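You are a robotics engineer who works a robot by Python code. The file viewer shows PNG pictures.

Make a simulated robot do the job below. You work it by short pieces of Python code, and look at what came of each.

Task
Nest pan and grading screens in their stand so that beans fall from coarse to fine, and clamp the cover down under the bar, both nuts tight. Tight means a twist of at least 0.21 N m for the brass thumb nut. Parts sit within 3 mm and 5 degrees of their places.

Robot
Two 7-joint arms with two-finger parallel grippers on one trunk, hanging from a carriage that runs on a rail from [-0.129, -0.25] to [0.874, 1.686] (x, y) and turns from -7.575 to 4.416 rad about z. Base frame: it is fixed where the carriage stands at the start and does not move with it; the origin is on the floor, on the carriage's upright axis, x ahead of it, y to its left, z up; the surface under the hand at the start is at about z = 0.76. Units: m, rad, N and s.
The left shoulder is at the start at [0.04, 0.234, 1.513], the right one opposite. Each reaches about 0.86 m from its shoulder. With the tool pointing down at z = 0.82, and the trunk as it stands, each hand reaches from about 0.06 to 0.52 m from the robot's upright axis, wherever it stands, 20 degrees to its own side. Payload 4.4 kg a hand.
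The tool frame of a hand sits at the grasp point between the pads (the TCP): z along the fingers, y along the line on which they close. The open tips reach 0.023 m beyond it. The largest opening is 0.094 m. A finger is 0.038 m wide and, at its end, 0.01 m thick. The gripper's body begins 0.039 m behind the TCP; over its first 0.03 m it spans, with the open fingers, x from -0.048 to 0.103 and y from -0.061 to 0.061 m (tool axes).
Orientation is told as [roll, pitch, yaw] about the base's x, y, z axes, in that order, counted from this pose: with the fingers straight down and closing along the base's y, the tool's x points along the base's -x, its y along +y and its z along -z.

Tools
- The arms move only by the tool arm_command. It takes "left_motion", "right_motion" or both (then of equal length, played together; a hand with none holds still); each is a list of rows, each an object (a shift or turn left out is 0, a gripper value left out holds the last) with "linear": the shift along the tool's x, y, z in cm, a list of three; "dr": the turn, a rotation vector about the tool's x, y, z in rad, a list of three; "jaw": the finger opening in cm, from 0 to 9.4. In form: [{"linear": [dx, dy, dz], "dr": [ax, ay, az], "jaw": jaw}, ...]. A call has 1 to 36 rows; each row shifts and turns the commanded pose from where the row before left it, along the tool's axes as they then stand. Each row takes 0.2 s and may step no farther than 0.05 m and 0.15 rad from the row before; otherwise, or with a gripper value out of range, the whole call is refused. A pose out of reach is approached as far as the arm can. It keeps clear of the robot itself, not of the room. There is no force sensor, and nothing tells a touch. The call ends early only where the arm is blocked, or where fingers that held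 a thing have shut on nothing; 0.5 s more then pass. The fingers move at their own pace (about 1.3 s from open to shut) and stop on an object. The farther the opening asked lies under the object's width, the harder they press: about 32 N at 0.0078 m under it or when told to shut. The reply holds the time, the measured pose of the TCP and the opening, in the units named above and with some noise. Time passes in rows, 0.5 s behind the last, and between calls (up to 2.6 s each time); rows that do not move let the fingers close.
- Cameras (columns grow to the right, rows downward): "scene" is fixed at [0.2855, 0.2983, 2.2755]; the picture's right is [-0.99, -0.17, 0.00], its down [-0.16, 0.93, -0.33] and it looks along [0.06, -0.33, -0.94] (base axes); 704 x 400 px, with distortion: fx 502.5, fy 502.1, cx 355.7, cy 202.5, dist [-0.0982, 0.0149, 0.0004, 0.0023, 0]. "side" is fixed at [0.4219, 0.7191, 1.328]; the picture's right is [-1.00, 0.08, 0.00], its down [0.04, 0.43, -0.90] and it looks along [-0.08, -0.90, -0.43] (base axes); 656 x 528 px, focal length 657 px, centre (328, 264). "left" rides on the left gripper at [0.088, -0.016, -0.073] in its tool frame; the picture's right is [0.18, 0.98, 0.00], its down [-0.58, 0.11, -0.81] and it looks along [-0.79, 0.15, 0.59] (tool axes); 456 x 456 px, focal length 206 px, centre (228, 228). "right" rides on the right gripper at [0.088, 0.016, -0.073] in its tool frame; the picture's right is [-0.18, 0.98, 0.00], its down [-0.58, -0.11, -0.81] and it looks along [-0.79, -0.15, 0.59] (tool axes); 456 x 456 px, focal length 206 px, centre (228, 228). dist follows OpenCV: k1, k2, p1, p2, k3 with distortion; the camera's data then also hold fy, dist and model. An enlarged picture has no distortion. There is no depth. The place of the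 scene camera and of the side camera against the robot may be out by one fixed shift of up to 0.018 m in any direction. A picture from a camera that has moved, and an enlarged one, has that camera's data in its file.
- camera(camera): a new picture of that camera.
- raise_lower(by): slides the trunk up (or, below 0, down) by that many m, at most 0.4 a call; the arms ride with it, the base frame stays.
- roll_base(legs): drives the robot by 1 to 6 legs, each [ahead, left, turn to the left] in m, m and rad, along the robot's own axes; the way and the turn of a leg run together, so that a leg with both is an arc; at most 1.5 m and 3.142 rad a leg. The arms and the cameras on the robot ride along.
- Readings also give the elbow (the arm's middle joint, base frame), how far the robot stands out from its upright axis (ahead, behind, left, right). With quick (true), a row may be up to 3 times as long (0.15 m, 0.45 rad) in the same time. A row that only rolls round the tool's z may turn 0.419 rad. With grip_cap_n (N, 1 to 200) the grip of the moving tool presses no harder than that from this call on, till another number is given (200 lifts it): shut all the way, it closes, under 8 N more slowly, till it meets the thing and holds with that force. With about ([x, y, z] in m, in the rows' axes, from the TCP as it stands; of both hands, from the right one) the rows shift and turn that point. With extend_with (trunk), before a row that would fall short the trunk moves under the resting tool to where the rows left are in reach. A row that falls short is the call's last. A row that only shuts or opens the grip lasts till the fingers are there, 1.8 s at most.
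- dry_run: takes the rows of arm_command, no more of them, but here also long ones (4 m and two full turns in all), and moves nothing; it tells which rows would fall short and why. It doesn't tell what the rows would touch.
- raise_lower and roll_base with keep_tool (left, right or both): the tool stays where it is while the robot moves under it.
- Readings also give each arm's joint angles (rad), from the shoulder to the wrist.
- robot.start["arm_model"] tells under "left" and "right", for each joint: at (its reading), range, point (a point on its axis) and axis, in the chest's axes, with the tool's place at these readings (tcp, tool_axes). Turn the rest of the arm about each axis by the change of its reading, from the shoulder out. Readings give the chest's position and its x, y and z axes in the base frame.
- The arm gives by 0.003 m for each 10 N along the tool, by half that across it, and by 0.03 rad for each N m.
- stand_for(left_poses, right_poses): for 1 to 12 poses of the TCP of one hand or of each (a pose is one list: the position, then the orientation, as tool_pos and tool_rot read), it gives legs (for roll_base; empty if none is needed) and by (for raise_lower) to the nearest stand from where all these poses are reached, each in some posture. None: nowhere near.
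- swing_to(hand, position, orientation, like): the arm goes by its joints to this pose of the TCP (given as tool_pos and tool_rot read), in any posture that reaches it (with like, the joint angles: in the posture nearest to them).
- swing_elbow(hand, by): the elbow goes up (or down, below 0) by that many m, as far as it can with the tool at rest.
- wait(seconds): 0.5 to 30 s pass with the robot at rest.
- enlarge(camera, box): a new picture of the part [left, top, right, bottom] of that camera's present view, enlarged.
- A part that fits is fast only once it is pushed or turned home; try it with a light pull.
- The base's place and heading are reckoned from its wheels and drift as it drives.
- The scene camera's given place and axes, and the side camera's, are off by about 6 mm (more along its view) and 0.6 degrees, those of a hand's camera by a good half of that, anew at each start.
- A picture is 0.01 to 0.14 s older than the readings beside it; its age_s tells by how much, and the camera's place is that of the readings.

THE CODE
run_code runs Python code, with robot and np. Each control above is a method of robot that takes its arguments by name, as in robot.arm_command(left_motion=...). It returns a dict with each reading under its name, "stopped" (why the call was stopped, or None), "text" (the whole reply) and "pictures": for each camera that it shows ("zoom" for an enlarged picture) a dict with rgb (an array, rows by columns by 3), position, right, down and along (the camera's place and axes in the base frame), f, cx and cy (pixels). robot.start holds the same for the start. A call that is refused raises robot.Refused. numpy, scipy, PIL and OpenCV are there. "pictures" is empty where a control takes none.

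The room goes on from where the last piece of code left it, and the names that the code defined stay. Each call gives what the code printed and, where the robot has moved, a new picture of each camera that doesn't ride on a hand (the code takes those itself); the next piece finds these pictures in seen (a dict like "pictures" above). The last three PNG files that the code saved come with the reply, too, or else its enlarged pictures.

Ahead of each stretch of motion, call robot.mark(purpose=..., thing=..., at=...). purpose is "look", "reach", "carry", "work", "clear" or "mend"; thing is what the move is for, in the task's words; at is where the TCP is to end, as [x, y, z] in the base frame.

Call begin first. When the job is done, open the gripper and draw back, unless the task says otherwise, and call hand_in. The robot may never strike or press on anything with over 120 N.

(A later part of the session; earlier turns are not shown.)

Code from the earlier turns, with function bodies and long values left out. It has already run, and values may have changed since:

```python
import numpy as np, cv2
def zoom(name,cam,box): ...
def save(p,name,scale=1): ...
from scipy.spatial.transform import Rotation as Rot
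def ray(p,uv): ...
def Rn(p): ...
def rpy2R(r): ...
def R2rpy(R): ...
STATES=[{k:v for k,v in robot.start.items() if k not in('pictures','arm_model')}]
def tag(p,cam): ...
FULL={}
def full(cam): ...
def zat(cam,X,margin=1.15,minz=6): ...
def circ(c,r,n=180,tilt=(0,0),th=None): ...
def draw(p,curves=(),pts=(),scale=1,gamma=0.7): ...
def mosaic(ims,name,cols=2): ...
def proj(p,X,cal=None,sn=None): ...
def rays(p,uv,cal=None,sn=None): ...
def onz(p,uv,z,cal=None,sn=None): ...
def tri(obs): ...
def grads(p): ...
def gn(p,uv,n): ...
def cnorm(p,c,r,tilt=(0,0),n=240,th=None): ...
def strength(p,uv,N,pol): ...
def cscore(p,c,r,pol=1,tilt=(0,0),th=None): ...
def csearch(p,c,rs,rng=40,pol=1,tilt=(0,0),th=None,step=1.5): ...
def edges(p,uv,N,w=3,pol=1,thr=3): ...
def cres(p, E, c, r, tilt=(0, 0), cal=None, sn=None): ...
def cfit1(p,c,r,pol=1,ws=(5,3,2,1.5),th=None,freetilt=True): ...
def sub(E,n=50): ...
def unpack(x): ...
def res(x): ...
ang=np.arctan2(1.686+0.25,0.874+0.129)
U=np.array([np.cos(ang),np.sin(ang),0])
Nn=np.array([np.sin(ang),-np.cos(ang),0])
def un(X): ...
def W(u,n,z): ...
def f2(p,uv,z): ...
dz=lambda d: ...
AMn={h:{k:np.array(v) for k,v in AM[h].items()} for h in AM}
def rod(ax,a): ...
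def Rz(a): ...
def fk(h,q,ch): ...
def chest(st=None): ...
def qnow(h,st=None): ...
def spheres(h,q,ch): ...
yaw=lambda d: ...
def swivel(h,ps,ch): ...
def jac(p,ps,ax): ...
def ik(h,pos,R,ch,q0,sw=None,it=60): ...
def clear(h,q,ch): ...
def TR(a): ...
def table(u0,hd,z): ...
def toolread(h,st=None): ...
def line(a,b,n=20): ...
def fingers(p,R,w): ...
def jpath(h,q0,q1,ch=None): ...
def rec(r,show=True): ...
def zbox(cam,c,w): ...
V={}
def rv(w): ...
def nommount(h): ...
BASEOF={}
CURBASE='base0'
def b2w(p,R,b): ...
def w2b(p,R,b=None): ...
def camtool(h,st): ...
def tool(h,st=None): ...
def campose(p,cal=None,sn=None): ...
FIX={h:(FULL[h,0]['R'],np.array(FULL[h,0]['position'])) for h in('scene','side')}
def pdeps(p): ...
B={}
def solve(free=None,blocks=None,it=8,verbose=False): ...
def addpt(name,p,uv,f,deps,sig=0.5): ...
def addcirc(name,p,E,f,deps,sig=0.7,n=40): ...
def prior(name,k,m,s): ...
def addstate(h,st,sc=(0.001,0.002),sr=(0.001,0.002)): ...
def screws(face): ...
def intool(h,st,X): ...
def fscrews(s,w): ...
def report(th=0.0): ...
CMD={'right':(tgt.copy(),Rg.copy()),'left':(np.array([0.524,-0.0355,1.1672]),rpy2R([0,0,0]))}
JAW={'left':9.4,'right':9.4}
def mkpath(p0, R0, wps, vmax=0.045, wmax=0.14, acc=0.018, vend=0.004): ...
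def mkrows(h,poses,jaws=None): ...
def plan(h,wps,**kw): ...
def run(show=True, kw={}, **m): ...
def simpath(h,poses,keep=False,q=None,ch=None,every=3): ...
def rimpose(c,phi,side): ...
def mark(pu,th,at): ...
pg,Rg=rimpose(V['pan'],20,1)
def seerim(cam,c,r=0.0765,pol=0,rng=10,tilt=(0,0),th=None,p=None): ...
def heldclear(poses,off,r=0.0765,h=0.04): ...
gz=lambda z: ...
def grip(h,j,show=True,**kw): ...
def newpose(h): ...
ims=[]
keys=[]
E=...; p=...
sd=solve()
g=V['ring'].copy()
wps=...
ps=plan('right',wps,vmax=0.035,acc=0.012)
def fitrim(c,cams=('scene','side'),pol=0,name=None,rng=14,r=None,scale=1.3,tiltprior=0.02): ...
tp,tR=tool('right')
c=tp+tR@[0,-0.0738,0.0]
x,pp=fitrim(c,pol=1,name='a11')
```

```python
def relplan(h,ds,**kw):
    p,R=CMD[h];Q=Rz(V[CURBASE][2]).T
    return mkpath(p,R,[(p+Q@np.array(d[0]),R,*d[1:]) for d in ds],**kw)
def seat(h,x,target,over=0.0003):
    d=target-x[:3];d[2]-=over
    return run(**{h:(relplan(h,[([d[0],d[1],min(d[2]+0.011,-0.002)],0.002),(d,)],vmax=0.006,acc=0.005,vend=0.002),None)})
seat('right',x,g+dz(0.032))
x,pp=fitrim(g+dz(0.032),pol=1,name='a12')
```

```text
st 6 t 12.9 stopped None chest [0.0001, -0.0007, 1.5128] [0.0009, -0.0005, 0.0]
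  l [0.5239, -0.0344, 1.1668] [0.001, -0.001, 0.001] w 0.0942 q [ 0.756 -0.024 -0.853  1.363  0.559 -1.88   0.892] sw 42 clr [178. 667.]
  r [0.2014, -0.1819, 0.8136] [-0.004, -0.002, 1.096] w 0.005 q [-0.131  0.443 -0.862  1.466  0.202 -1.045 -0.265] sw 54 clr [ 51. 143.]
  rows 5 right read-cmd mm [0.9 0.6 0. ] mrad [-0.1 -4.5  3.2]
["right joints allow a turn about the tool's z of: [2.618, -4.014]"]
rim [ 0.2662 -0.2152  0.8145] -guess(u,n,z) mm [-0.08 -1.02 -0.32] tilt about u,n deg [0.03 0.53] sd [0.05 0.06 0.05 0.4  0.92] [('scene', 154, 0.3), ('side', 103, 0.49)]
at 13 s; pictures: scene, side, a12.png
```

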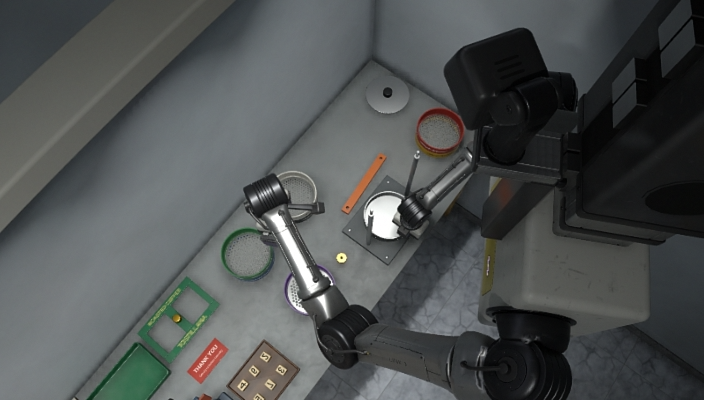

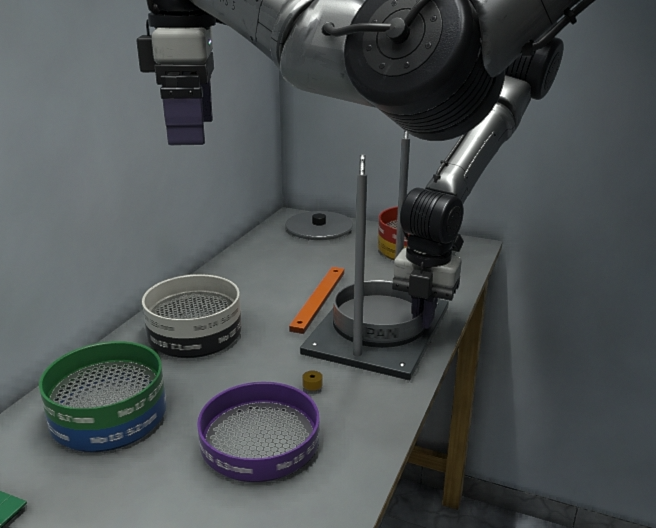

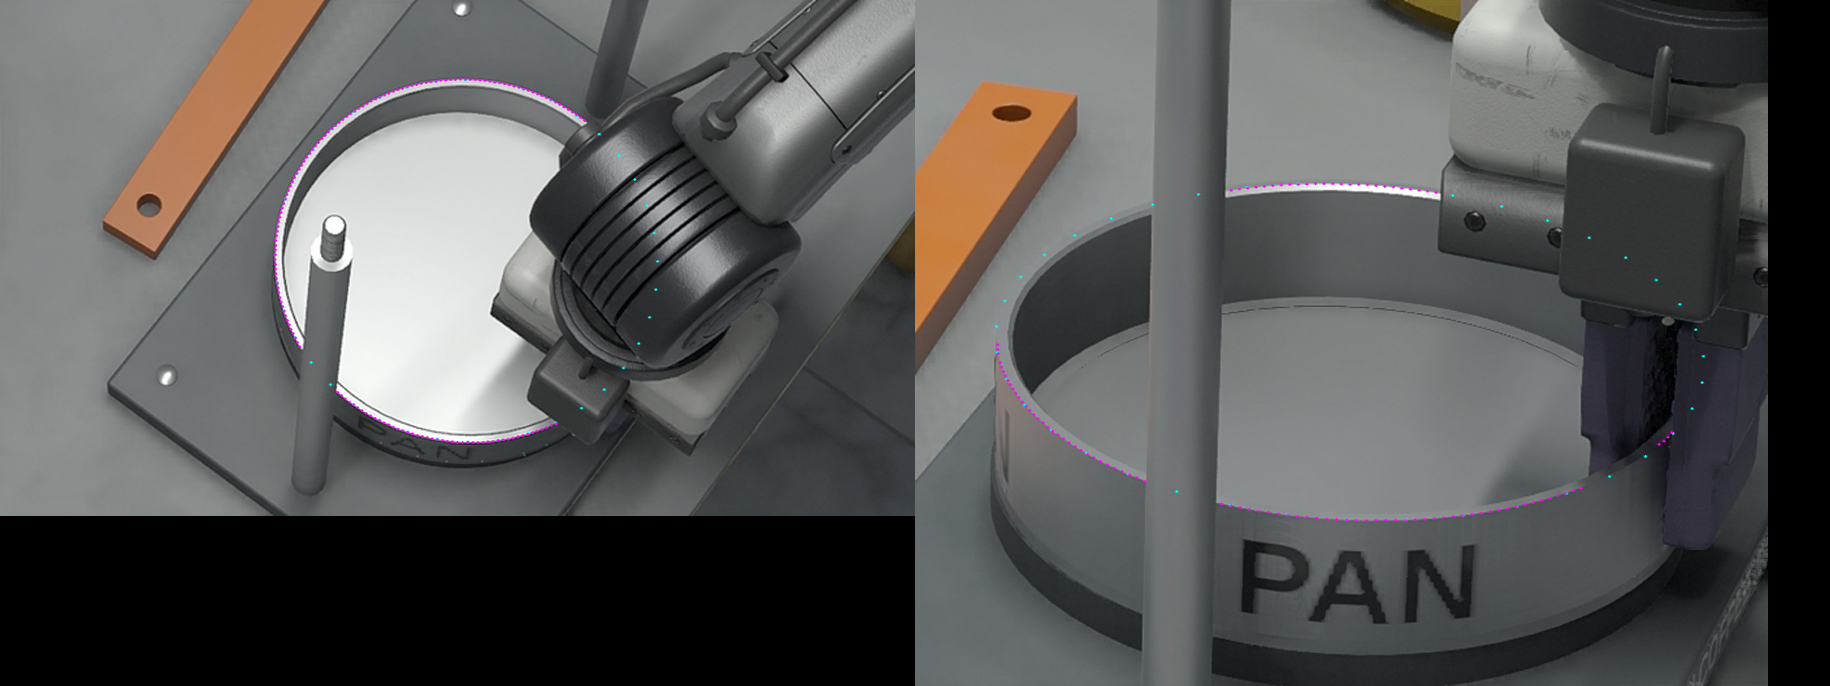

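```python
spot=W(0.427,0.489,0.80)
q=zat('scene',circ(spot,0.13));ql=zat('left',circ(spot,0.13))
mosaic([draw(q,[circ(spot-dz(0.04),0.0765),circ(spot,0.0765,40)],scale=1.5),draw(ql,[circ(spot-dz(0.04),0.0765),circ(spot,0.0765,40)],scale=1.5)],'a13')
def arc(rodk,a0,a1,n,rad,z,ph0,ph1,side):
    o=[]
    for a,ph in zip(np.linspace(a0,a1,n),np.linspace(ph0,ph1,n)):
        c=V[rodk]+rad*(np.sin(np.radians(a))*U-np.cos(np.radians(a))*Nn);c[2]=z;o.append((*rimpose(c,ph,side),0.06))
    return o
def inpath(h,z):
    s=1 if h=='left' else -1;u0,n0,_=un(g)
    return [(*rimpose(W(u0+s*0.165,n0-0.116,z+0.012),-s*30,-s),0.08),(*rimpose(W(u0+s*0.010,n0-0.116,z+0.008),-s*8,-s),0.075),(*rimpose(gz(z),0,-s),)]
ch2=(W(0.06,0,1.46),Rz(np.radians(-45)))
gp,gR=rimpose(V['green'],10,-1)
ps1=plan('left',[(gp+W(-0.03,-0.04,0.19),gR)]);print(len(ps1));ql_=simpath('left',ps1,every=5)
for s in np.linspace(0,1,11): ql_,e=ik('left',*ps1[-1],(W(0.06*s,0,1.513),Rz(np.radians(-45*s))),ql_)
cur=(ps1[-1][0]-dz(0.053),ps1[-1][1])
def sim(h,wps,q,cur,ch,name,every=4,held=True):
    ps=mkpath(*cur,wps,vmax=0.035,acc=0.012);print(name,len(ps),'held clr',heldclear(ps,[0,0.0738*(1 if h=='left' else -1),0]).min() if held else '');return simpath(h,ps,q=q,ch=ch,every=every),ps[-1]
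ql_,cur=sim('left',[(gp+dz(0.06),gR,0.04),(gp,gR)],ql_,cur,ch2,'green',10)
sp,sR=rimpose(spot,22,-1)
ql_,cur=sim('left',[(gp+dz(0.03),gR,0.015),(sp+dz(0.06),sR,0.02),(sp,sR)],ql_,cur,ch2,'aside',10)
bp,bR=rimpose(V['green']-dz(0.032),0,-1)
ql_,cur=sim('left',[(sp+dz(0.05),sR,0.02),(bp+dz(0.05),bR,0.02),(bp,bR)],ql_,cur,ch2,'blue',10)
ql_,cur=sim('left',[(bp+dz(0.075),bR,0.04)]+inpath('left',0.865),ql_,cur,ch2,'blue in',3)
wp,wR=rimpose(V['white']-dz(0.032),-25,-1)
ql_,cur=sim('left',[(W(0.0,0.21,0.91),TR(-95),0.06),(W(0.16,0.28,0.91),TR(-105),0.08),(W(0.15,0.45,0.9),TR(-115),0.05),(wp+dz(0.08),wR,0.03),(wp,wR)],ql_,cur,ch2,'black',2,False)
ql_,cur=sim('left',[(wp+dz(0.08),wR,0.04),(*rimpose(W(0.16,0.42,0.97),-55,-1),0.08),(*rimpose(W(0.15,0.29,1.03),-45,-1),0.08)]+inpath('left',1.025),ql_,cur,ch2,'black in',2)
```

```text
16
0 [0.2103 0.4817 1.1641] sw 43 clr [178. 671.] [ 0.76 -0.02 -0.86  1.36  0.57 -1.87  0.86]  
5 [0.2233 0.4838 1.1132] sw 55 clr [194. 697.] [ 0.8   0.05 -1.02  1.25  0.68 -1.68  0.23]  
10 [0.2372 0.486  1.0587] sw 65 clr [200. 701.] [ 0.84  0.07 -1.17  1.1   0.78 -1.49 -0.47]  
15 [0.2468 0.4875 1.0209] sw 71 clr [205. 701.] [ 0.85  0.05 -1.27  0.96  0.84 -1.35 -0.99]  
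green 8 held clr 237
0 [0.2491 0.4905 0.962 ] sw 71 clr [198. 730.] [ 0.45  0.9  -1.02  1.71  0.89 -1.27 -0.37]  
7 [0.2768 0.5275 0.8309] sw 67 clr [238. 746.] [ 0.45  0.68 -1.05  1.12  0.91 -0.98 -0.68]  
aside 10 held clr 283
0 [0.2768 0.5275 0.839 ] sw 67 clr [238. 746.] [ 0.45  0.7  -1.05  1.16  0.91 -1.   -0.66]  
9 [0.3994 0.4206 0.799 ] sw 69 clr [306. 746.] [ 0.16  0.9  -1.01  1.27  0.92 -0.75 -0.47]  
blue 10 held clr 283
0 [0.3994 0.4206 0.8071] sw 70 clr [307. 746.] [ 0.16  0.92 -1.01  1.3   0.91 -0.77 -0.45]  
9 [0.2896 0.5264 0.7989] sw 67 clr [248. 746.] [ 0.46  0.63 -1.09  0.96  0.96 -0.89 -0.94]  
blue in 24 held clr 17
0 [0.2896 0.5264 0.8071] sw 68 clr [248. 746.] [ 0.46  0.65 -1.09  1.    0.95 -0.91 -0.91]  
3 [0.2765 0.4953 0.8738] sw 71 clr [220. 746.] [ 0.42  0.82 -1.09  1.41  0.88 -1.05 -0.71]  
6 [0.2366 0.401  0.8746] sw 75 clr [149. 720.] [ 0.32  0.84 -1.16  1.68  0.69 -1.1  -0.55]  
9 [0.1968 0.3067 0.8752] sw 77 clr [110. 684.] [ 0.22  0.79 -1.25  1.85  0.48 -1.19 -0.45]  
12 [0.156  0.2129 0.8757] sw 80 clr [108. 643.] [ 0.14  0.69 -1.36  1.94  0.28 -1.29 -0.39]  
15 [0.0757 0.1551 0.8747] sw 80 clr [115. 563.] [ 0.09  0.46 -1.39  1.87  0.17 -1.43 -0.28]  
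18 [-0.0247  0.1611  0.8717] sw 72 clr [115. 462.] [ 0.1   0.19 -1.3   1.65  0.15 -1.49 -0.12]  
21 [-0.0652  0.2434  0.8653] sw 64 clr [ 56. 422.] [ 0.21  0.1  -1.18  1.46  0.24 -1.45 -0.14]  
23 [-0.0686  0.2626  0.864 ] sw 63 clr [ 41. 418.] [ 0.24  0.09 -1.16  1.42  0.26 -1.44 -0.15]  
black 20 held clr 
0 [-0.0627  0.2581  0.8679] sw 63 clr [ 43. 424.] [ 0.23  0.11 -1.17  1.46  0.26 -1.46 -0.15]  
2 [-0.0248  0.2316  0.8919] sw 66 clr [ 51. 462.] [ 0.17  0.22 -1.19  1.67  0.24 -1.54 -0.14]  
4 [0.04   0.2285 0.9095] sw 68 clr [ 37. 527.] [ 0.14  0.39 -1.2   1.87  0.27 -1.55 -0.19]  
6 [0.1032 0.2563 0.9099] sw 70 clr [ 41. 590.] [ 0.14  0.57 -1.17  1.94  0.35 -1.47 -0.29]  
8 [0.1481 0.3072 0.9081] sw 71 clr [ 62. 635.] [ 0.2   0.69 -1.14  1.92  0.46 -1.37 -0.44]  
10 [0.1544 0.3753 0.9044] sw 70 clr [ 65. 640.] [ 0.31  0.7  -1.12  1.79  0.59 -1.32 -0.63]  
12 [0.1459 0.4435 0.899 ] sw 69 clr [ 86. 629.] [ 0.43  0.64 -1.11  1.59  0.7  -1.28 -0.83]  
14 [0.1176 0.5053 0.8876] sw 67 clr [118. 599.] [ 0.54  0.51 -1.1   1.33  0.75 -1.24 -0.96]  
16 [0.095  0.5438 0.8464] sw 65 clr [147. 574.] [ 0.61  0.34 -1.11  0.95  0.79 -1.12 -1.12]  
18 [0.095  0.5438 0.8029] sw 64 clr [139. 572.] [ 0.62  0.23 -1.1   0.67  0.81 -0.97 -1.24]  
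19 [0.095  0.5438 0.799 ] sw 64 clr [137. 572.] [ 0.62  0.21 -1.1   0.63  0.82 -0.96 -1.26]  
black in 27 held clr 17
0 [0.095  0.5438 0.8071] sw 64 clr [141. 572.] [ 0.62  0.24 -1.11  0.7   0.81 -0.99 -1.23]  
2 [0.0964 0.5419 0.8579] sw 65 clr [145. 575.] [ 0.61  0.37 -1.11  1.02  0.78 -1.15 -1.09]  
4 [0.1253 0.5036 0.9008] sw 69 clr [120. 607.] [ 0.55  0.56 -1.13  1.39  0.78 -1.26 -1.06]  
6 [0.1628 0.454  0.9276] sw 72 clr [106. 646.] [ 0.49  0.72 -1.16  1.67  0.77 -1.29 -1.09]  
8 [0.1968 0.4025 0.9549] sw 76 clr [115. 682.] [ 0.44  0.87 -1.19  1.91  0.74 -1.3  -1.13]  
10 [0.2124 0.3435 0.9832] sw 79 clr [123. 699.] [ 0.37  0.96 -1.22  2.13  0.67 -1.34 -1.03]  
12 [0.2068 0.2817 1.0096] sw 79 clr [125. 694.] [ 0.28  0.97 -1.24  2.31  0.56 -1.45 -0.82]  
14 [0.1844 0.2211 1.0287] sw 79 clr [134. 671.] [ 0.2   0.88 -1.28  2.44  0.42 -1.61 -0.6 ]  
16 [0.1384 0.1733 1.0343] sw 78 clr [139. 625.] [ 0.13  0.68 -1.32  2.44  0.29 -1.79 -0.4 ]  
18 [0.0739 0.1541 1.0346] sw 74 clr [131. 561.] [ 0.11  0.45 -1.31  2.35  0.23 -1.92 -0.25]  
20 [0.0064 0.1516 1.0331] sw 69 clr [132. 493.] [ 0.11  0.25 -1.28  2.2   0.2  -1.98 -0.15]  
22 [-0.0489  0.1854  1.0295] sw 60 clr [114. 438.] [ 0.16  0.11 -1.19  2.03  0.2  -1.98 -0.09]  
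24 [-0.0652  0.2436  1.0253] sw 54 clr [ 70. 422.] [ 0.23  0.09 -1.08  1.92  0.26 -1.94 -0.12]  
26 [-0.0686  0.2626  1.024 ] sw 52 clr [ 56. 418.] [ 0.25  0.09 -1.05  1.89  0.28 -1.93 -0.13]
at 13 s; pictures: none, as the robot has not moved
```

View /workdir/runs/start0/a13.png

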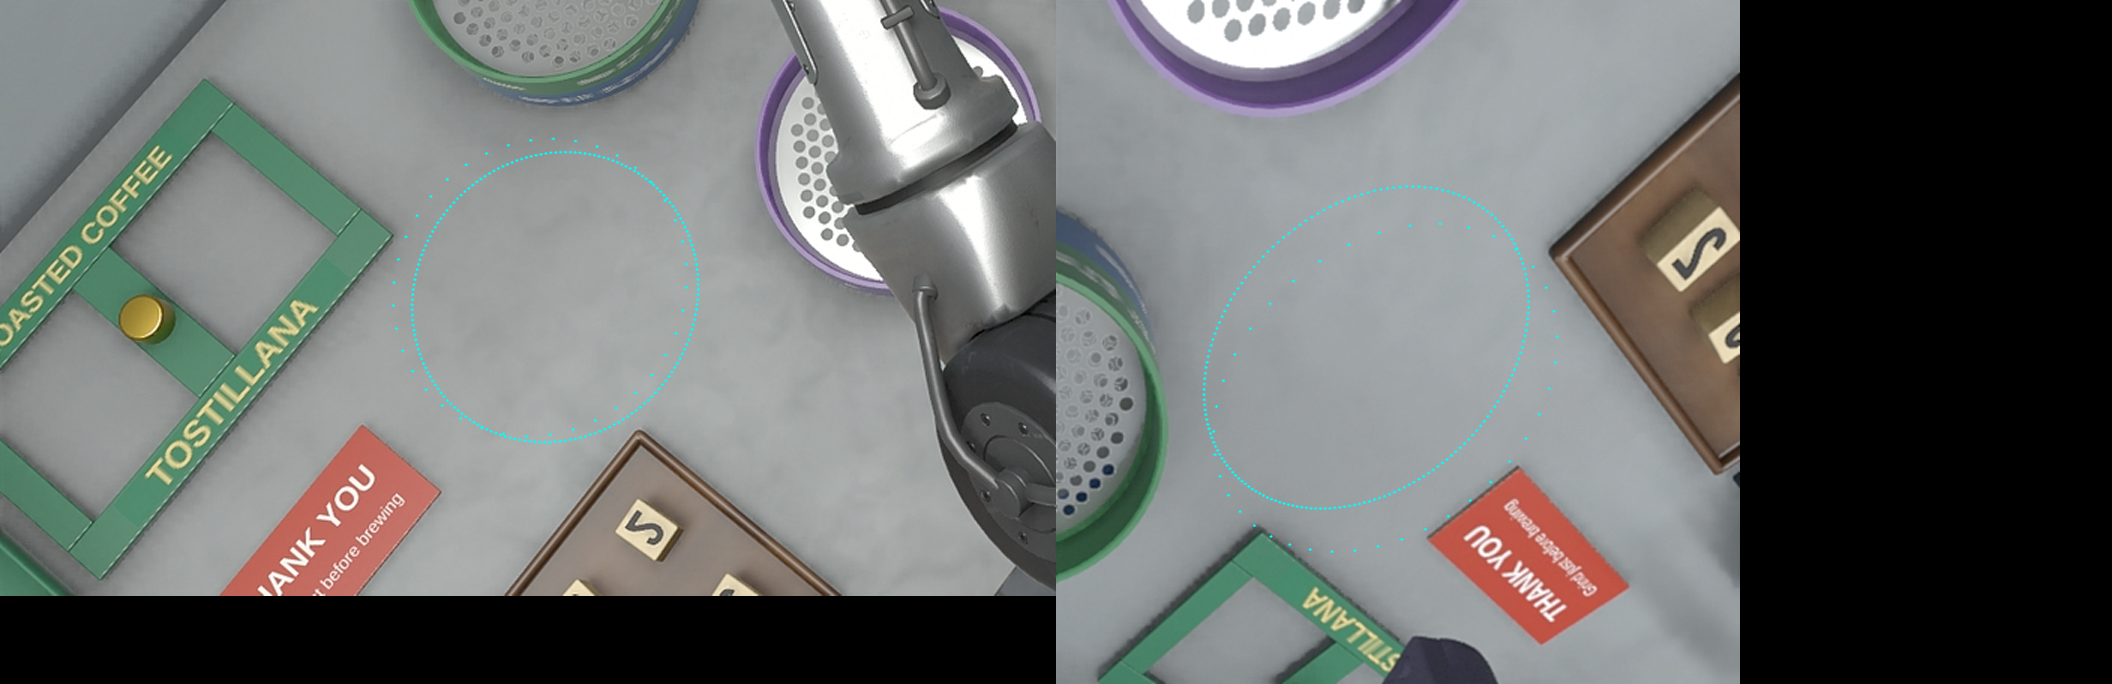

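```python
def simq(h,wps,q,cur,ch,name):
    ps=mkpath(*cur,wps,vmax=0.035,acc=0.012);rg=AMn[h]['range'];cl=[];sw=[];lim=set();far=False;qs=[]
    for p,R in ps:
        q,e=ik(h,p,R,ch,q);cl.append(clear(h,q,ch));sw.append(np.degrees(swivel(h,fk(h,q,ch)[2],ch)));lim|={j+1 for j in range(7) if not rg[j,0]<=q[j]<=rg[j,1]};far|=e>1e-3;qs.append(q)
    print(' ',name,len(ps),'rod/wall',np.round(np.min(cl,0)*1e3),'sw',round(min(sw)),round(max(sw)),round(sw[-1]),'lim',lim or '','FAR' if far else '','j4',np.round([np.min(qs,0)[3],np.max(qs,0)[3]],2),'j6min',round(np.min(qs,0)[5],2),'j7',round(q[6],2));return q,ps[-1]
up=plan('right',[(b2w(*CMD['right'],CURBASE)[0]+dz(0.13),CMD['right'][1])]);qr=qnow('right')
for p,R in up: qr,e=ik('right',p,R,chest(),qr)
for u0,hd,z in((0,-45,1.46),(0.06,-45,1.46),(0.1,-45,1.46),(0.08,-40,1.45),(0.0,-30,1.42)):
    ch2=(W(u0,0,z),Rz(np.radians(hd)));print(u0,hd,z);q=qr.copy();cur=fk('right',q,ch2)[:2]
    for nm,c,zz in(('red',V['red'],0.929),('yel',V['red']-dz(0.032),1.057)):
        rp,rR=rimpose(c,-20,1)
        pre=[] if nm=='red' else [(W(-0.1,0.22,0.97),TR(90),0.06),(W(-0.3,0.23,0.93),TR(75),0.06)]
        q,cur=simq('right',pre+[(rp+dz(0.06),rR,0.03),(rp,rR)],q,cur,ch2,nm)
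        q,cur=simq('right',[(rp+dz(0.06),rR,0.04)]+inpath('right',zz),q,cur,ch2,nm+' in')
    wp,wR=rimpose(V['white']-dz(0.032),-25,-1);print('  black q',ik('left',wp,wR,ch2,np.array([.6,.2,-1.1,.7,.8,-1,-1.2])))
```

```text
0 -45 1.46
  red 11 rod/wall [120.  -0.] sw 55 57 56 lim   j4 [1.31 1.96] j6min -1.4 j7 -0.96
  red in 19 rod/wall [ 55. -30.] sw 56 72 58 lim   j4 [1.35 2.09] j6min -1.66 j7 -0.78
  yel 16 rod/wall [53. 16.] sw 49 58 49 lim   j4 [1.17 2.  ] j6min -1.73 j7 -1.07
  yel in 21 rod/wall [ 70. -43.] sw 49 67 50 lim {6}  j4 [1.21 2.45] j6min -2.07 j7 -0.74
  black q (array([ 0.5661,  0.3518, -1.0791,  0.7753,  0.8349, -0.9666, -1.2827]), np.float64(7.122990464580485e-06))
0.06 -45 1.46
  red 12 rod/wall [101.  40.] sw 55 57 55 lim   j4 [1.22 1.96] j6min -1.39 j7 -1.1
  red in 19 rod/wall [55.  5.] sw 56 72 57 lim   j4 [1.25 2.1 ] j6min -1.63 j7 -0.84
  yel 16 rod/wall [54. 49.] sw 48 58 48 lim   j4 [1.06 2.03] j6min -1.68 j7 -1.21
  yel in 21 rod/wall [ 70. -14.] sw 48 68 50 lim {6}  j4 [1.1  2.46] j6min -2.02 j7 -0.77
  black q (array([ 0.6193,  0.2092, -1.0939,  0.633 ,  0.8099, -0.96  , -1.2626]), np.float64(3.6248042029023365e-05))
0.1 -45 1.46
  red 13 rod/wall [88. 56.] sw 55 57 55 lim   j4 [1.13 1.96] j6min -1.39 j7 -1.2
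  red in 19 rod/wall [55. 32.] sw 55 72 57 lim   j4 [1.17 2.1 ] j6min -1.6 j7 -0.87
  yel 16 rod/wall [54. 56.] sw 47 58 47 lim   j4 [0.97 2.03] j6min -1.64 j7 -1.31
  yel in 21 rod/wall [70.  9.] sw 48 70 51 lim   j4 [1.01 2.46] j6min -1.97 j7 -0.8
  black q (array([ 0.6689,  0.0801, -1.0937,  0.4533,  0.8131, -0.9239, -1.2924]), np.float64(3.660721138137759e-05))
0.08 -40 1.45
  red 13 rod/wall [82. 35.] sw 55 58 56 lim   j4 [1.29 1.97] j6min -1.39 j7 -1.07
  red in 19 rod/wall [55.  1.] sw 56 72 56 lim   j4 [1.32 2.16] j6min -1.63 j7 -0.8
  yel 16 rod/wall [53. 42.] sw 48 57 48 lim   j4 [1.14 2.11] j6min -1.67 j7 -1.19
  yel in 21 rod/wall [ 70. -21.] sw 48 71 49 lim {4, 6}  j4 [1.18 2.52] j6min -2.02 j7 -0.74
  black q (array([ 0.6965,  0.0303, -1.1125,  0.4212,  0.8136, -0.937 , -1.3528]), np.float64(8.369541319217914e-05))
0.0 -30 1.42
  red 11 rod/wall [ 77. -57.] sw 55 60 58 lim   j4 [1.63 1.97] j6min -1.39 j7 -0.72
  red in 19 rod/wall [ 56. -79.] sw 51 71 51 lim   j4 [1.66 2.31] j6min -1.77 j7 -0.63
  yel 16 rod/wall [ 50. -37.] sw 47 53 47 lim   j4 [1.51 2.24] j6min -1.83 j7 -0.87
  yel in 21 rod/wall [ 70. -90.] sw 40 66 40 lim {4, 6}  j4 [1.54 2.67] j6min -2.21 j7 -0.63
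  black q (array([ 0.7136,  0.0863, -1.1522,  0.5976,  0.81  , -1.0398, -1.4245]), np.float64(1.277776856107716e-05))
at 13 s; pictures: none, as the robot has not moved
```

```python
tp,tR=b2w(*CMD['right'],CURBASE)
mark('clear','pan',tp+dz(0.13))
gp,gR=rimpose(V['green'],10,-1)
grip('right',2.4,show=False)
up=plan('right',[(tp+dz(0.13),tR)],acc=0.012)
ps1=plan('left',[(gp+W(-0.025,-0.035,0.19),gR)],acc=0.022)
print(robot.dry_run(left_motion=mkrows('left',ps1))['text'])
run(right=(up,None),left=(ps1,[2.6]));JAW['left']=2.6
x,pp=fitrim(g+dz(0.032),pol=1);PLACED={'pan':x}
st=newpose('left');mosaic([draw(full('left'),[circ(V[n],0.0765) for n in('green','white','purple')],scale=2),draw(full('right'),[circ(x[:3],0.0765)],scale=2)],'a14')
```

```text
["right joints allow a turn about the tool's z of: [2.618, -4.014]"]
every row is in reach
st 8 t 17.3 stopped None chest [0.0001, -0.0007, 1.5127] [0.0009, -0.0005, 0.0]
  l [0.5541, -0.0035, 1.021] [-0.004, -0.001, -1.871] w 0.0265 q [ 0.853  0.031 -1.234  0.92   0.827 -1.356 -1.025] sw 69 clr [213. 701.]
  r [0.1993, -0.1804, 0.9454] [-0.002, -0.002, 1.096] w 0.0241 q [-0.195  0.592 -0.815  1.974  0.236 -1.398 -0.188] sw 55 clr [51. 91.]
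  rows 16 right read-cmd mm [-1.2  2.1  1.8] mrad [ 0.9 -2.7  3.2]
  rows 16 left read-cmd mm [ 1.  -0.5  0.1] mrad [0.2 4.1 3.3]
["left joints allow a turn about the tool's z of: [2.094, -4.363]", "right joints allow a turn about the tool's z of: [2.443, -4.014]"]
rim [ 0.2661 -0.2153  0.8143] -guess(u,n,z) mm [-0.14 -1.02 -0.55] tilt about u,n deg [0.09 0.47] sd [0.04 0.07 0.05 0.44 0.84] [('scene', 180, 0.27), ('side', 142, 0.54)]
at 17 s; pictures: scene, side, a14.png
```

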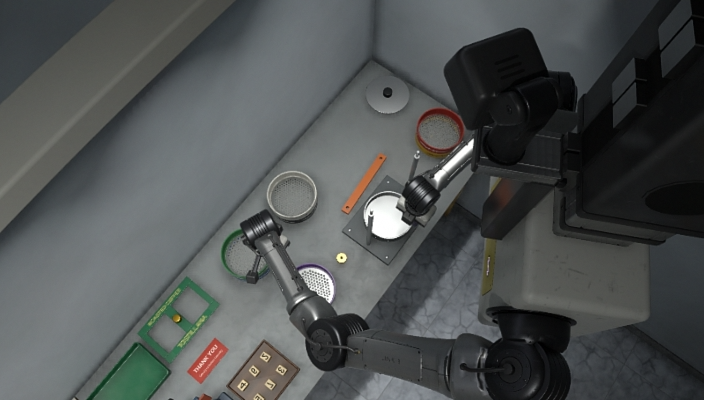

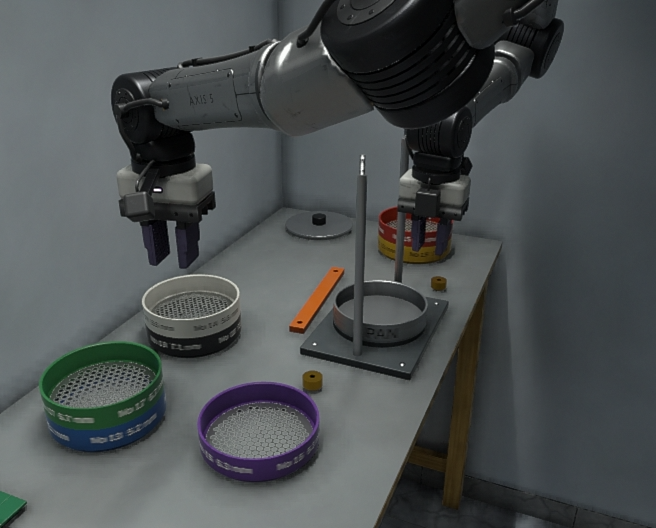

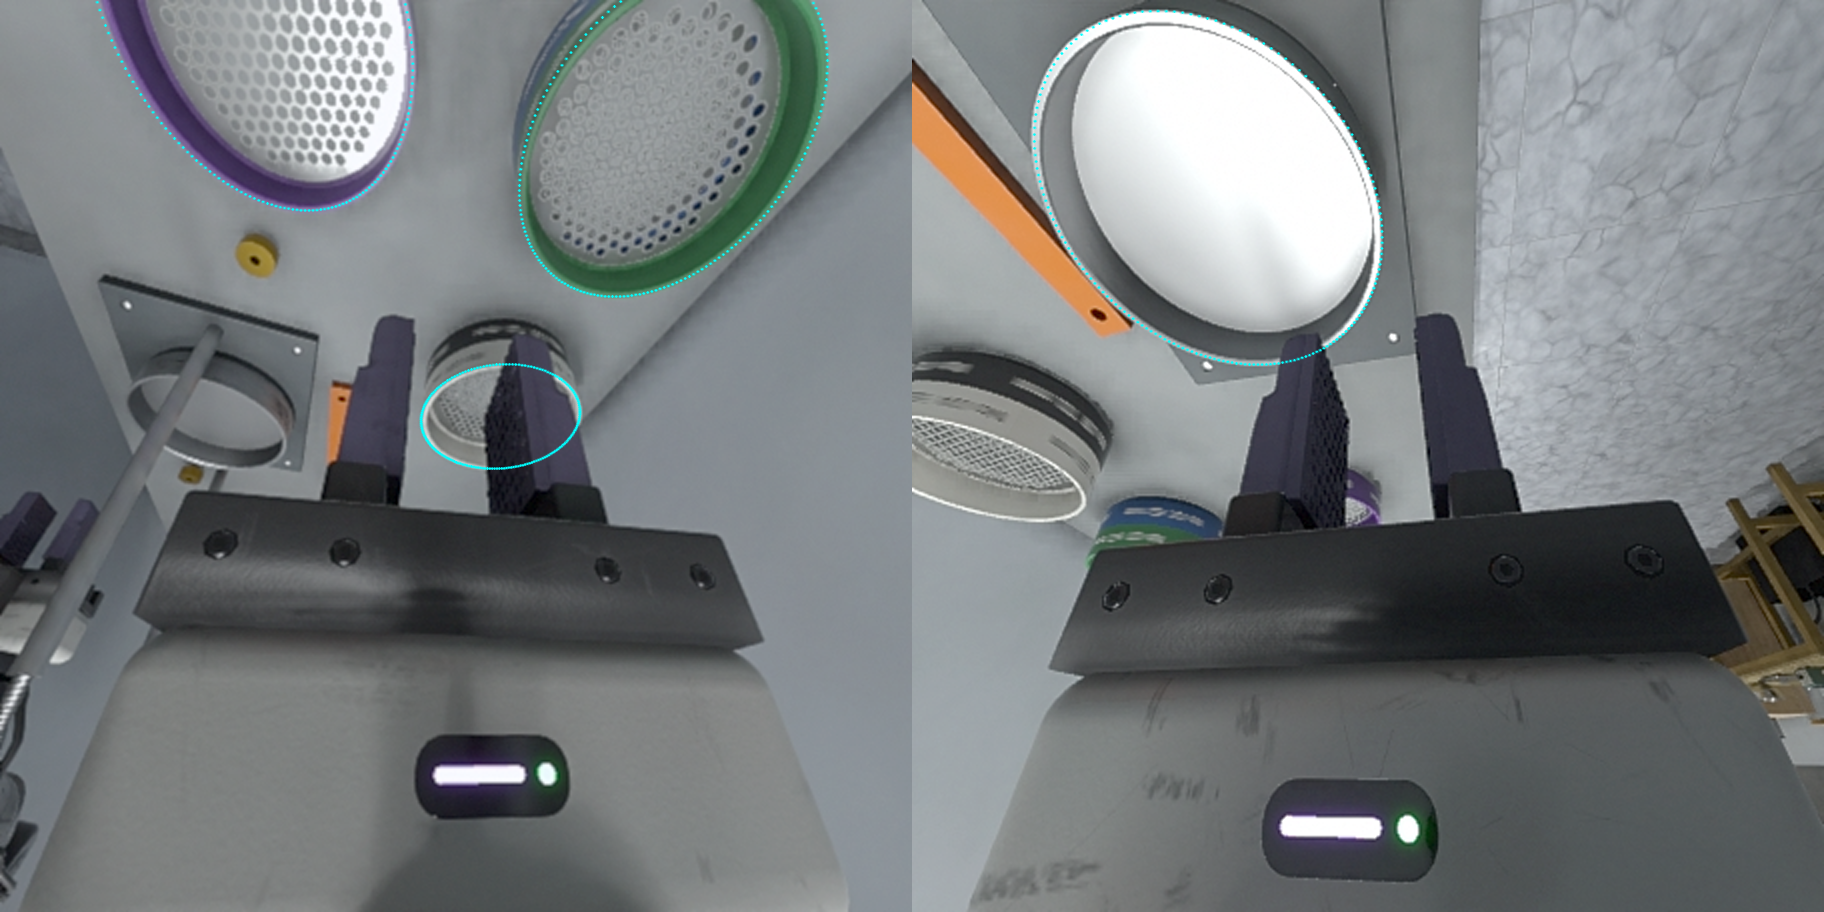

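```python
V['pan@']=x[:3].copy()
addcirc(('c',8,'scene','pan@'),*pp['scene'],lambda:(V['pan@'],V['R'][0]),['pan@','R']);B['panz']=(lambda:(V['pan@'][2:]-V['ring'][2:]-0.032)/0.0003,['pan@','ring'],False)
def locate(h,items,name=None,ws=(0.004,0.002,0.001,0.0005),glob=False):
    st=newpose(h);pics={n:zat(h,circ(V[n],0.082)) for n in items};EE={}
    for w in ws:
        for n,p in pics.items():
            dist=np.linalg.norm(campose(p)[1]-V[n]);wp=max(1.75,w*p['f']/dist)
            E=edges(p,*cnorm(p,V[n],V['R'][0]),wp,1 if n in('white','pan@','black') else 0,thr=4)
            if w==ws[0]:
                c,r2,s=csearch(p,V[n],[V['R'][0]],wp,1 if n in('white','pan@','black') else 0,step=1)
                E=edges(p,*cnorm(p,c,V['R'][0]),3,1 if n in('white','pan@','black') else 0,thr=4)
            if w==ws[-1]: E=E[np.abs(cres(p,E,V[n],V['R'][0]))<1.0]
            EE[n]=E
            if len(E)>15: addcirc(('c',st,h,n),p,E,lambda n=n:(V[n],V['R'][0]),[n,'R'])
            else: B.pop(('c',st,h,n),None)
        sd=solve([('T',h,st)])
    if glob: sd=solve()
    t,R=tool(h);pr,Rr=b2w(*toolread(h),CURBASE)
    print(h,'true',t,'true-read mm',np.round((t-pr)*1e3,2),'mrad',np.round(Rot.from_matrix(R@Rr.T).as_rotvec()*1e3,1),'true-cmd',np.round((t-b2w(*CMD[h],CURBASE)[0])*1e3,2),'sd',np.round(sd['T',h,st]*1e3,2),[(n,len(EE[n]),round(float(B['c',st,h,n][0]().std()),2)) for n in items if ('c',st,h,n) in B])
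    if name: mosaic([draw(pics[n],pts=EE[n]) for n in items],name,4)
locate('left',['green','purple','white'],'a15');locate('right',['pan@','white'],'b15',glob=True)
report(0.8)
for k in('left','right','scene','side','R','ring','pan@','green','rod1','rod2'): print(k,V[k])
for k in B:
    if k[0]=='state':
        t,R=tool(k[1],k[2]);print(k,'true-cam',np.round((t-camtool(k[1],k[2])[0])*1e3,1),'true-read',np.round((t-toolread(k[1],STATES[k[2]])[0])*1e3,1),'true-fk',np.round((t-fk(k[1],qnow(k[1],STATES[k[2]]),chest(STATES[k[2]]))[0])*1e3,1))
```

```text
left true [ 0.5531 -0.0026  1.0216] true-read mm [-1.02  0.91  0.55] mrad [ 1.3  0.1 -0.1] true-cmd [-0.01  0.4   0.63] sd [0.18 0.14 0.1  0.56 0.7  0.37] [('green', 196, 0.18), ('purple', 138, 0.16), ('white', 150, 0.19)]
right true [ 0.2    -0.1806  0.9448] true-read mm [ 0.65 -0.16 -0.61] mrad [-0.8 -0.9 -2.5] true-cmd [-0.59  1.94  1.23] sd [0.41 0.42 0.39 1.08 0.77 0.84] [('pan@', 224, 0.19), ('white', 161, 0.16)]
{'pright': 0.82, ('c', 0, 'scene', 'white'): 0.9, ('state', 'left', 0): 0.83, ('c', 1, 'right', 'pan'): 1.23}
left [ 0.0001  0.0005 -0.0009 -0.0008  0.0007  0.0043]
right [-0.0032 -0.0033  0.0034 -0.0007 -0.0027  0.0018]
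scene [ 0.0016 -0.0112  0.002   0.0098  0.0014 -0.0071]
side [ 0.007  -0.0011  0.0063  0.0006 -0.0022 -0.0046]
R [0.0765 0.0761]
ring [ 0.2673 -0.2158  0.7828]
pan@ [ 0.2664 -0.2153  0.815 ]
green [ 0.6663 -0.0192  0.8319]
rod1 [ 0.3141 -0.1251  1.0607]
rod2 [ 0.2203 -0.3065  1.0607]
('state', 'left', 0) true-cam [1.6 1.5 0.3] true-read [ 0.1 -1.2  0.7] true-fk [ 0.2  0.6 -0.2]
('state', 'right', 0) true-cam [ 0.1 -0.3  0.1] true-read [ 0.1 -0.1 -1.7] true-fk [ 0.1  0.5 -0.4]
('state', 'right', 1) true-cam [-1.1 -0.7  0.3] true-read [ 0.1 -0.2  0.2] true-fk [0.1 0.3 0.8]
('state', 'right', 2) true-cam [-1.1 -0.1  0.2] true-read [ 1.1  0.1 -0.2] true-fk [-0.1  0.3 -0.4]
('state', 'right', 4) true-cam [-0.2 -1.   1.2] true-read [ 0.   0.3 -0.3] true-fk [-0.8  1.   0.1]
('state', 'right', 5) true-cam [ 0.1 -0.5  0.5] true-read [-0.   0.1 -0.1] true-fk [ 0.1  0.8 -0.5]
('state', 'left', 8) true-cam [-1.3  0.2  0.1] true-read [-0.8  0.6  0.6] true-fk [-0.5  0.8  0.7]
('state', 'right', 8) true-cam [-0.1  0.6 -0.1] true-read [ 0.7 -0.2 -0.6] true-fk [-0.4  1.1  0.6]
at 17 s; pictures: a15.png, b15.png
```

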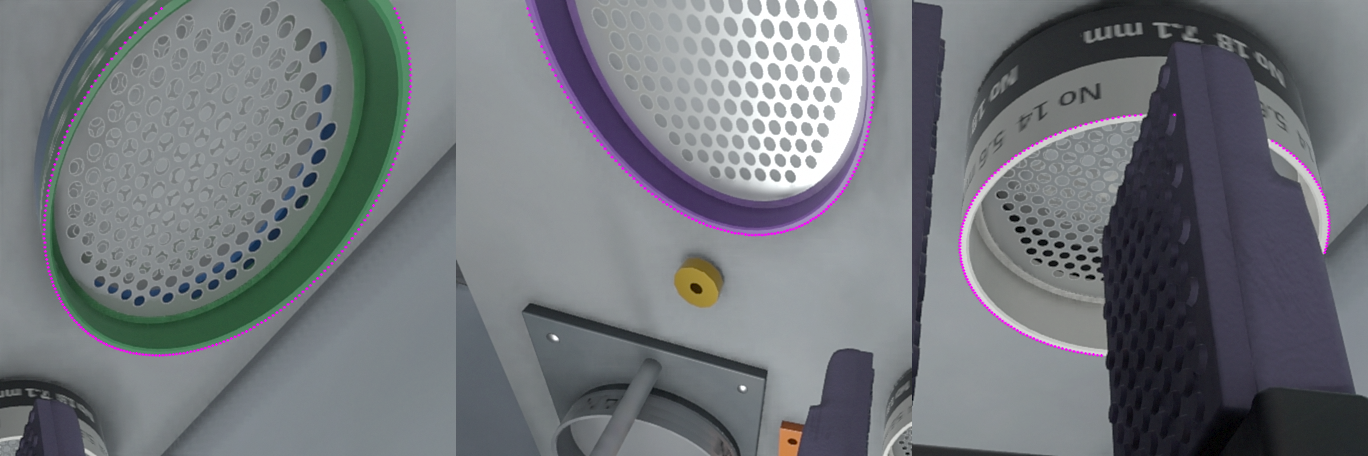

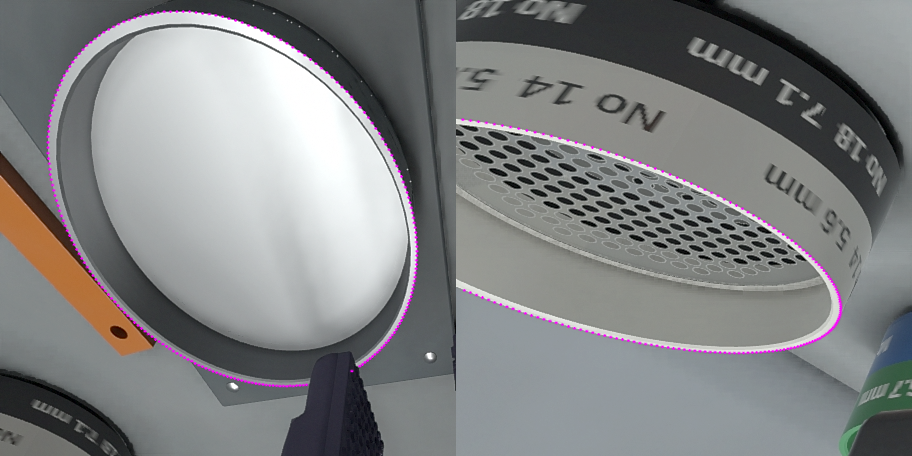

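```python
gp,gR=rimpose(V['green'],10,-1)
mark('reach','grading screen No 17 (green)',gp)
a=ang+np.radians(22.5)
r=robot.roll_base(legs=[[float(0.0513*np.cos(a)),float(0.0513*np.sin(a)),-0.785]],keep_tool='left');rec(r);print(r['text'])
```

```text
st 9 t 24.2 stopped None chest [0.0235, 0.0445, 1.5129] [0.0227, 0.0447, -0.784]
  l [0.5538, -0.0021, 1.0211] [0.002, -0.003, -1.873] w 0.0265 q [ 0.436  0.935 -0.998  1.724  0.904 -1.265 -0.386] sw 71 clr [213. 734.]
  r [0.0362, -0.2252, 0.9446] [-0.004, -0.003, 0.308] w 0.0241 q [-0.195  0.593 -0.815  1.979  0.237 -1.401 -0.188] sw 55 clr [140. 102.]
time_s: 24.2
left_tool_pos: [0.5538, -0.0021, 1.0211]
left_tool_rot: [0.002, -0.003, -1.873]
left_grip_width: 0.0265
left_joint angles: [0.436, 0.935, -0.998, 1.724, 0.904, -1.265, -0.386]
left_elbow: [0.5015, 0.3023, 1.2999]
right_tool_pos: [0.0362, -0.2252, 0.9446]
right_tool_rot: [-0.004, -0.003, 0.308]
right_grip_width: 0.0241
right_joint angles: [-0.195, 0.593, -0.815, 1.979, 0.237, -1.401, -0.188]
right_elbow: [-0.2805, -0.2543, 1.1915]
trunk travel left (down, up): [-0.649, 0.121]
robot x, y, heading: [0.0227, 0.0447, -0.784]
stands out: [0.463, 0.094, 0.602, 0.505]
chest position: [0.0235, 0.0445, 1.5129]
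chest axes: [[0.7077, -0.7065, 0.0002], [0.7065, 0.7077, 0.0001], [-0.0002, 0.0, 1.0]]
at 24 s; pictures: scene, side
```

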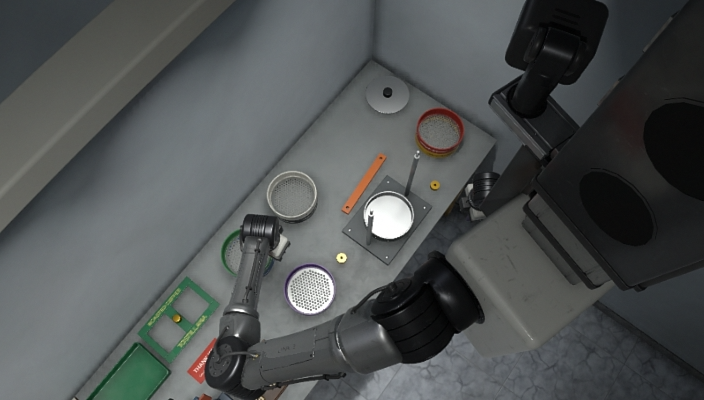

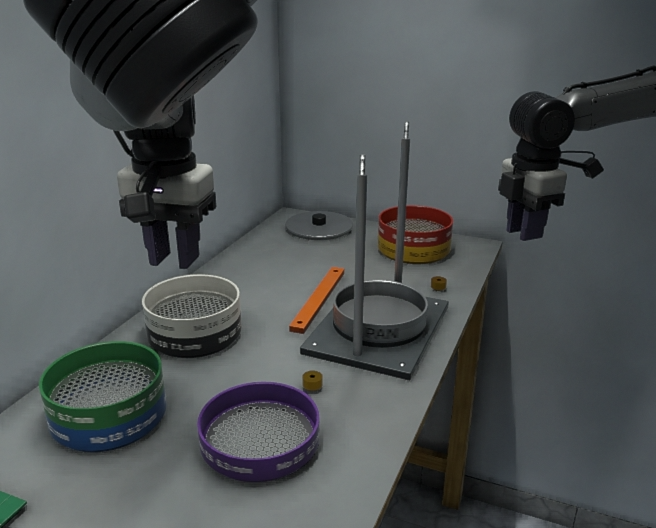

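```python
r=robot.raise_lower(by=-0.053);rec(r)
def newbase(name):
    global CURBASE
    V[name]=V[CURBASE].copy();prior('p'+name,name,V[CURBASE].copy(),[0.01,0.01,0.02]);CURBASE=name
def best(h,st=None):
    st=len(STATES)-1 if st is None else st;S_=STATES[st]
    a=toolread(h,S_);b=camtool(h,st);c=fk(h,qnow(h,S_),chest(S_))[:2]
    return 0.35*a[0]+0.25*b[0]+0.4*c[0],Rot.from_matrix(np.array([a[1],b[1],c[1]])).mean().as_matrix()
def addstate(h,st,sc=None,sr=None):
    bp=best(h,st);b=BASEOF[st]
    def f():
        t,R=tool(h,st);p,Q=b2w(*bp,b);D=R@Q.T
        return np.r_[(t-p)/0.0005,np.array([D[2,1]-D[1,2],D[0,2]-D[2,0],D[1,0]-D[0,1]])/2/0.0012]
    B['state',h,st]=(f,[('T',h,st),b],False)
for k in list(B):
    if k[0]=='state': addstate(k[1],k[2])
solve()
newbase('base1')
def relocate(h,items,name=None):
    st=newpose(h);keep=B['state',h,st];B['state',h,st]=(lambda:keep[0]()*np.array([.1,.1,1,1,1,.1]),keep[1],False)
    locate(h,items,name,ws=(0.010,0.004,0.002,0.001,0.0005));B['state',h,st]=keep;solve([CURBASE,('T',h,st)]);print(CURBASE,V[CURBASE])
for h in('left','right'): CMD[h]=best(h)
relocate('left',['green','purple','white'],'a16')
sp,sR=rimpose(spot,22,-1);p=full('left');p0=FULL['left',0];im=draw(p0,scale=2)
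for zz in(0.0,0.06):
    q,e=ik('left',sp+dz(zz),sR,chest(),qnow('left'),np.radians(72));print(un(fk('left',q,chest())[2][3]))
    for s in spheres('left',q,chest()):
        R,o=campose(p0);d=(s[:3]-o)@R[:,2]
        if d>0.05: uv=proj(p0,s[:3])[0]*2;cv2.circle(im,(int(uv[0]),int(uv[1])),int(2*p0['f']*s[3]/d),(0,255,255),1)
mosaic([im],'b16')
for uv in[(800,308),(830,385),(835,465),(895,495),(880,270)]: print(uv,[np.round(un(onz(p0,[np.array(uv)/2],z)[0]),2) for z in(0.78,0.9,1.0,1.1)])
```

```text
st 10 t 25.4 stopped None chest [0.0229, 0.0442, 1.4593] [0.0227, 0.0447, -0.784]
  l [0.5535, -0.0018, 0.9687] [0.002, -0.003, -1.873] w 0.0265 q [ 0.436  0.935 -0.997  1.724  0.904 -1.265 -0.386] sw 71 clr [203. 733.]
  r [0.0366, -0.2244, 0.8921] [-0.004, -0.003, 0.308] w 0.0241 q [-0.197  0.593 -0.813  1.979  0.237 -1.403 -0.19 ] sw 55 clr [140. 102.]
left true [ 0.553  -0.0015  0.9693] true-read mm [-0.54  0.25  0.62] mrad [-0.6  0.2  1.2] true-cmd [0.13 0.6  0.31] sd [0.15 0.1  0.08 0.47 0.64 0.38] [('green', 204, 0.29), ('purple', 144, 0.13), ('white', 132, 0.17)]
base1 [ 0.0001  0.0008 -0.0003]
[0.5112 0.2524 1.2182]
[0.5456 0.2439 1.2541]
(800, 308) [array([0.7 , 0.39, 0.78]), array([0.56, 0.39, 0.9 ]), array([0.44, 0.4 , 1.  ]), array([0.32, 0.4 , 1.1 ])]
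(830, 385) [array([0.89, 0.41, 0.78]), array([0.7 , 0.41, 0.9 ]), array([0.54, 0.41, 1.  ]), array([0.38, 0.41, 1.1 ])]
(835, 465) [array([1.16, 0.48, 0.78]), array([0.9 , 0.46, 0.9 ]), array([0.68, 0.45, 1.  ]), array([0.46, 0.43, 1.1 ])]
(895, 495) [array([1.4 , 0.44, 0.78]), array([1.08, 0.43, 0.9 ]), array([0.81, 0.42, 1.  ]), array([0.54, 0.42, 1.1 ])]
(880, 270) [array([0.71, 0.31, 0.78]), array([0.57, 0.34, 0.9 ]), array([0.45, 0.36, 1.  ]), array([0.33, 0.38, 1.1 ])]
at 25 s; pictures: scene, side, a16.png, b16.png
```

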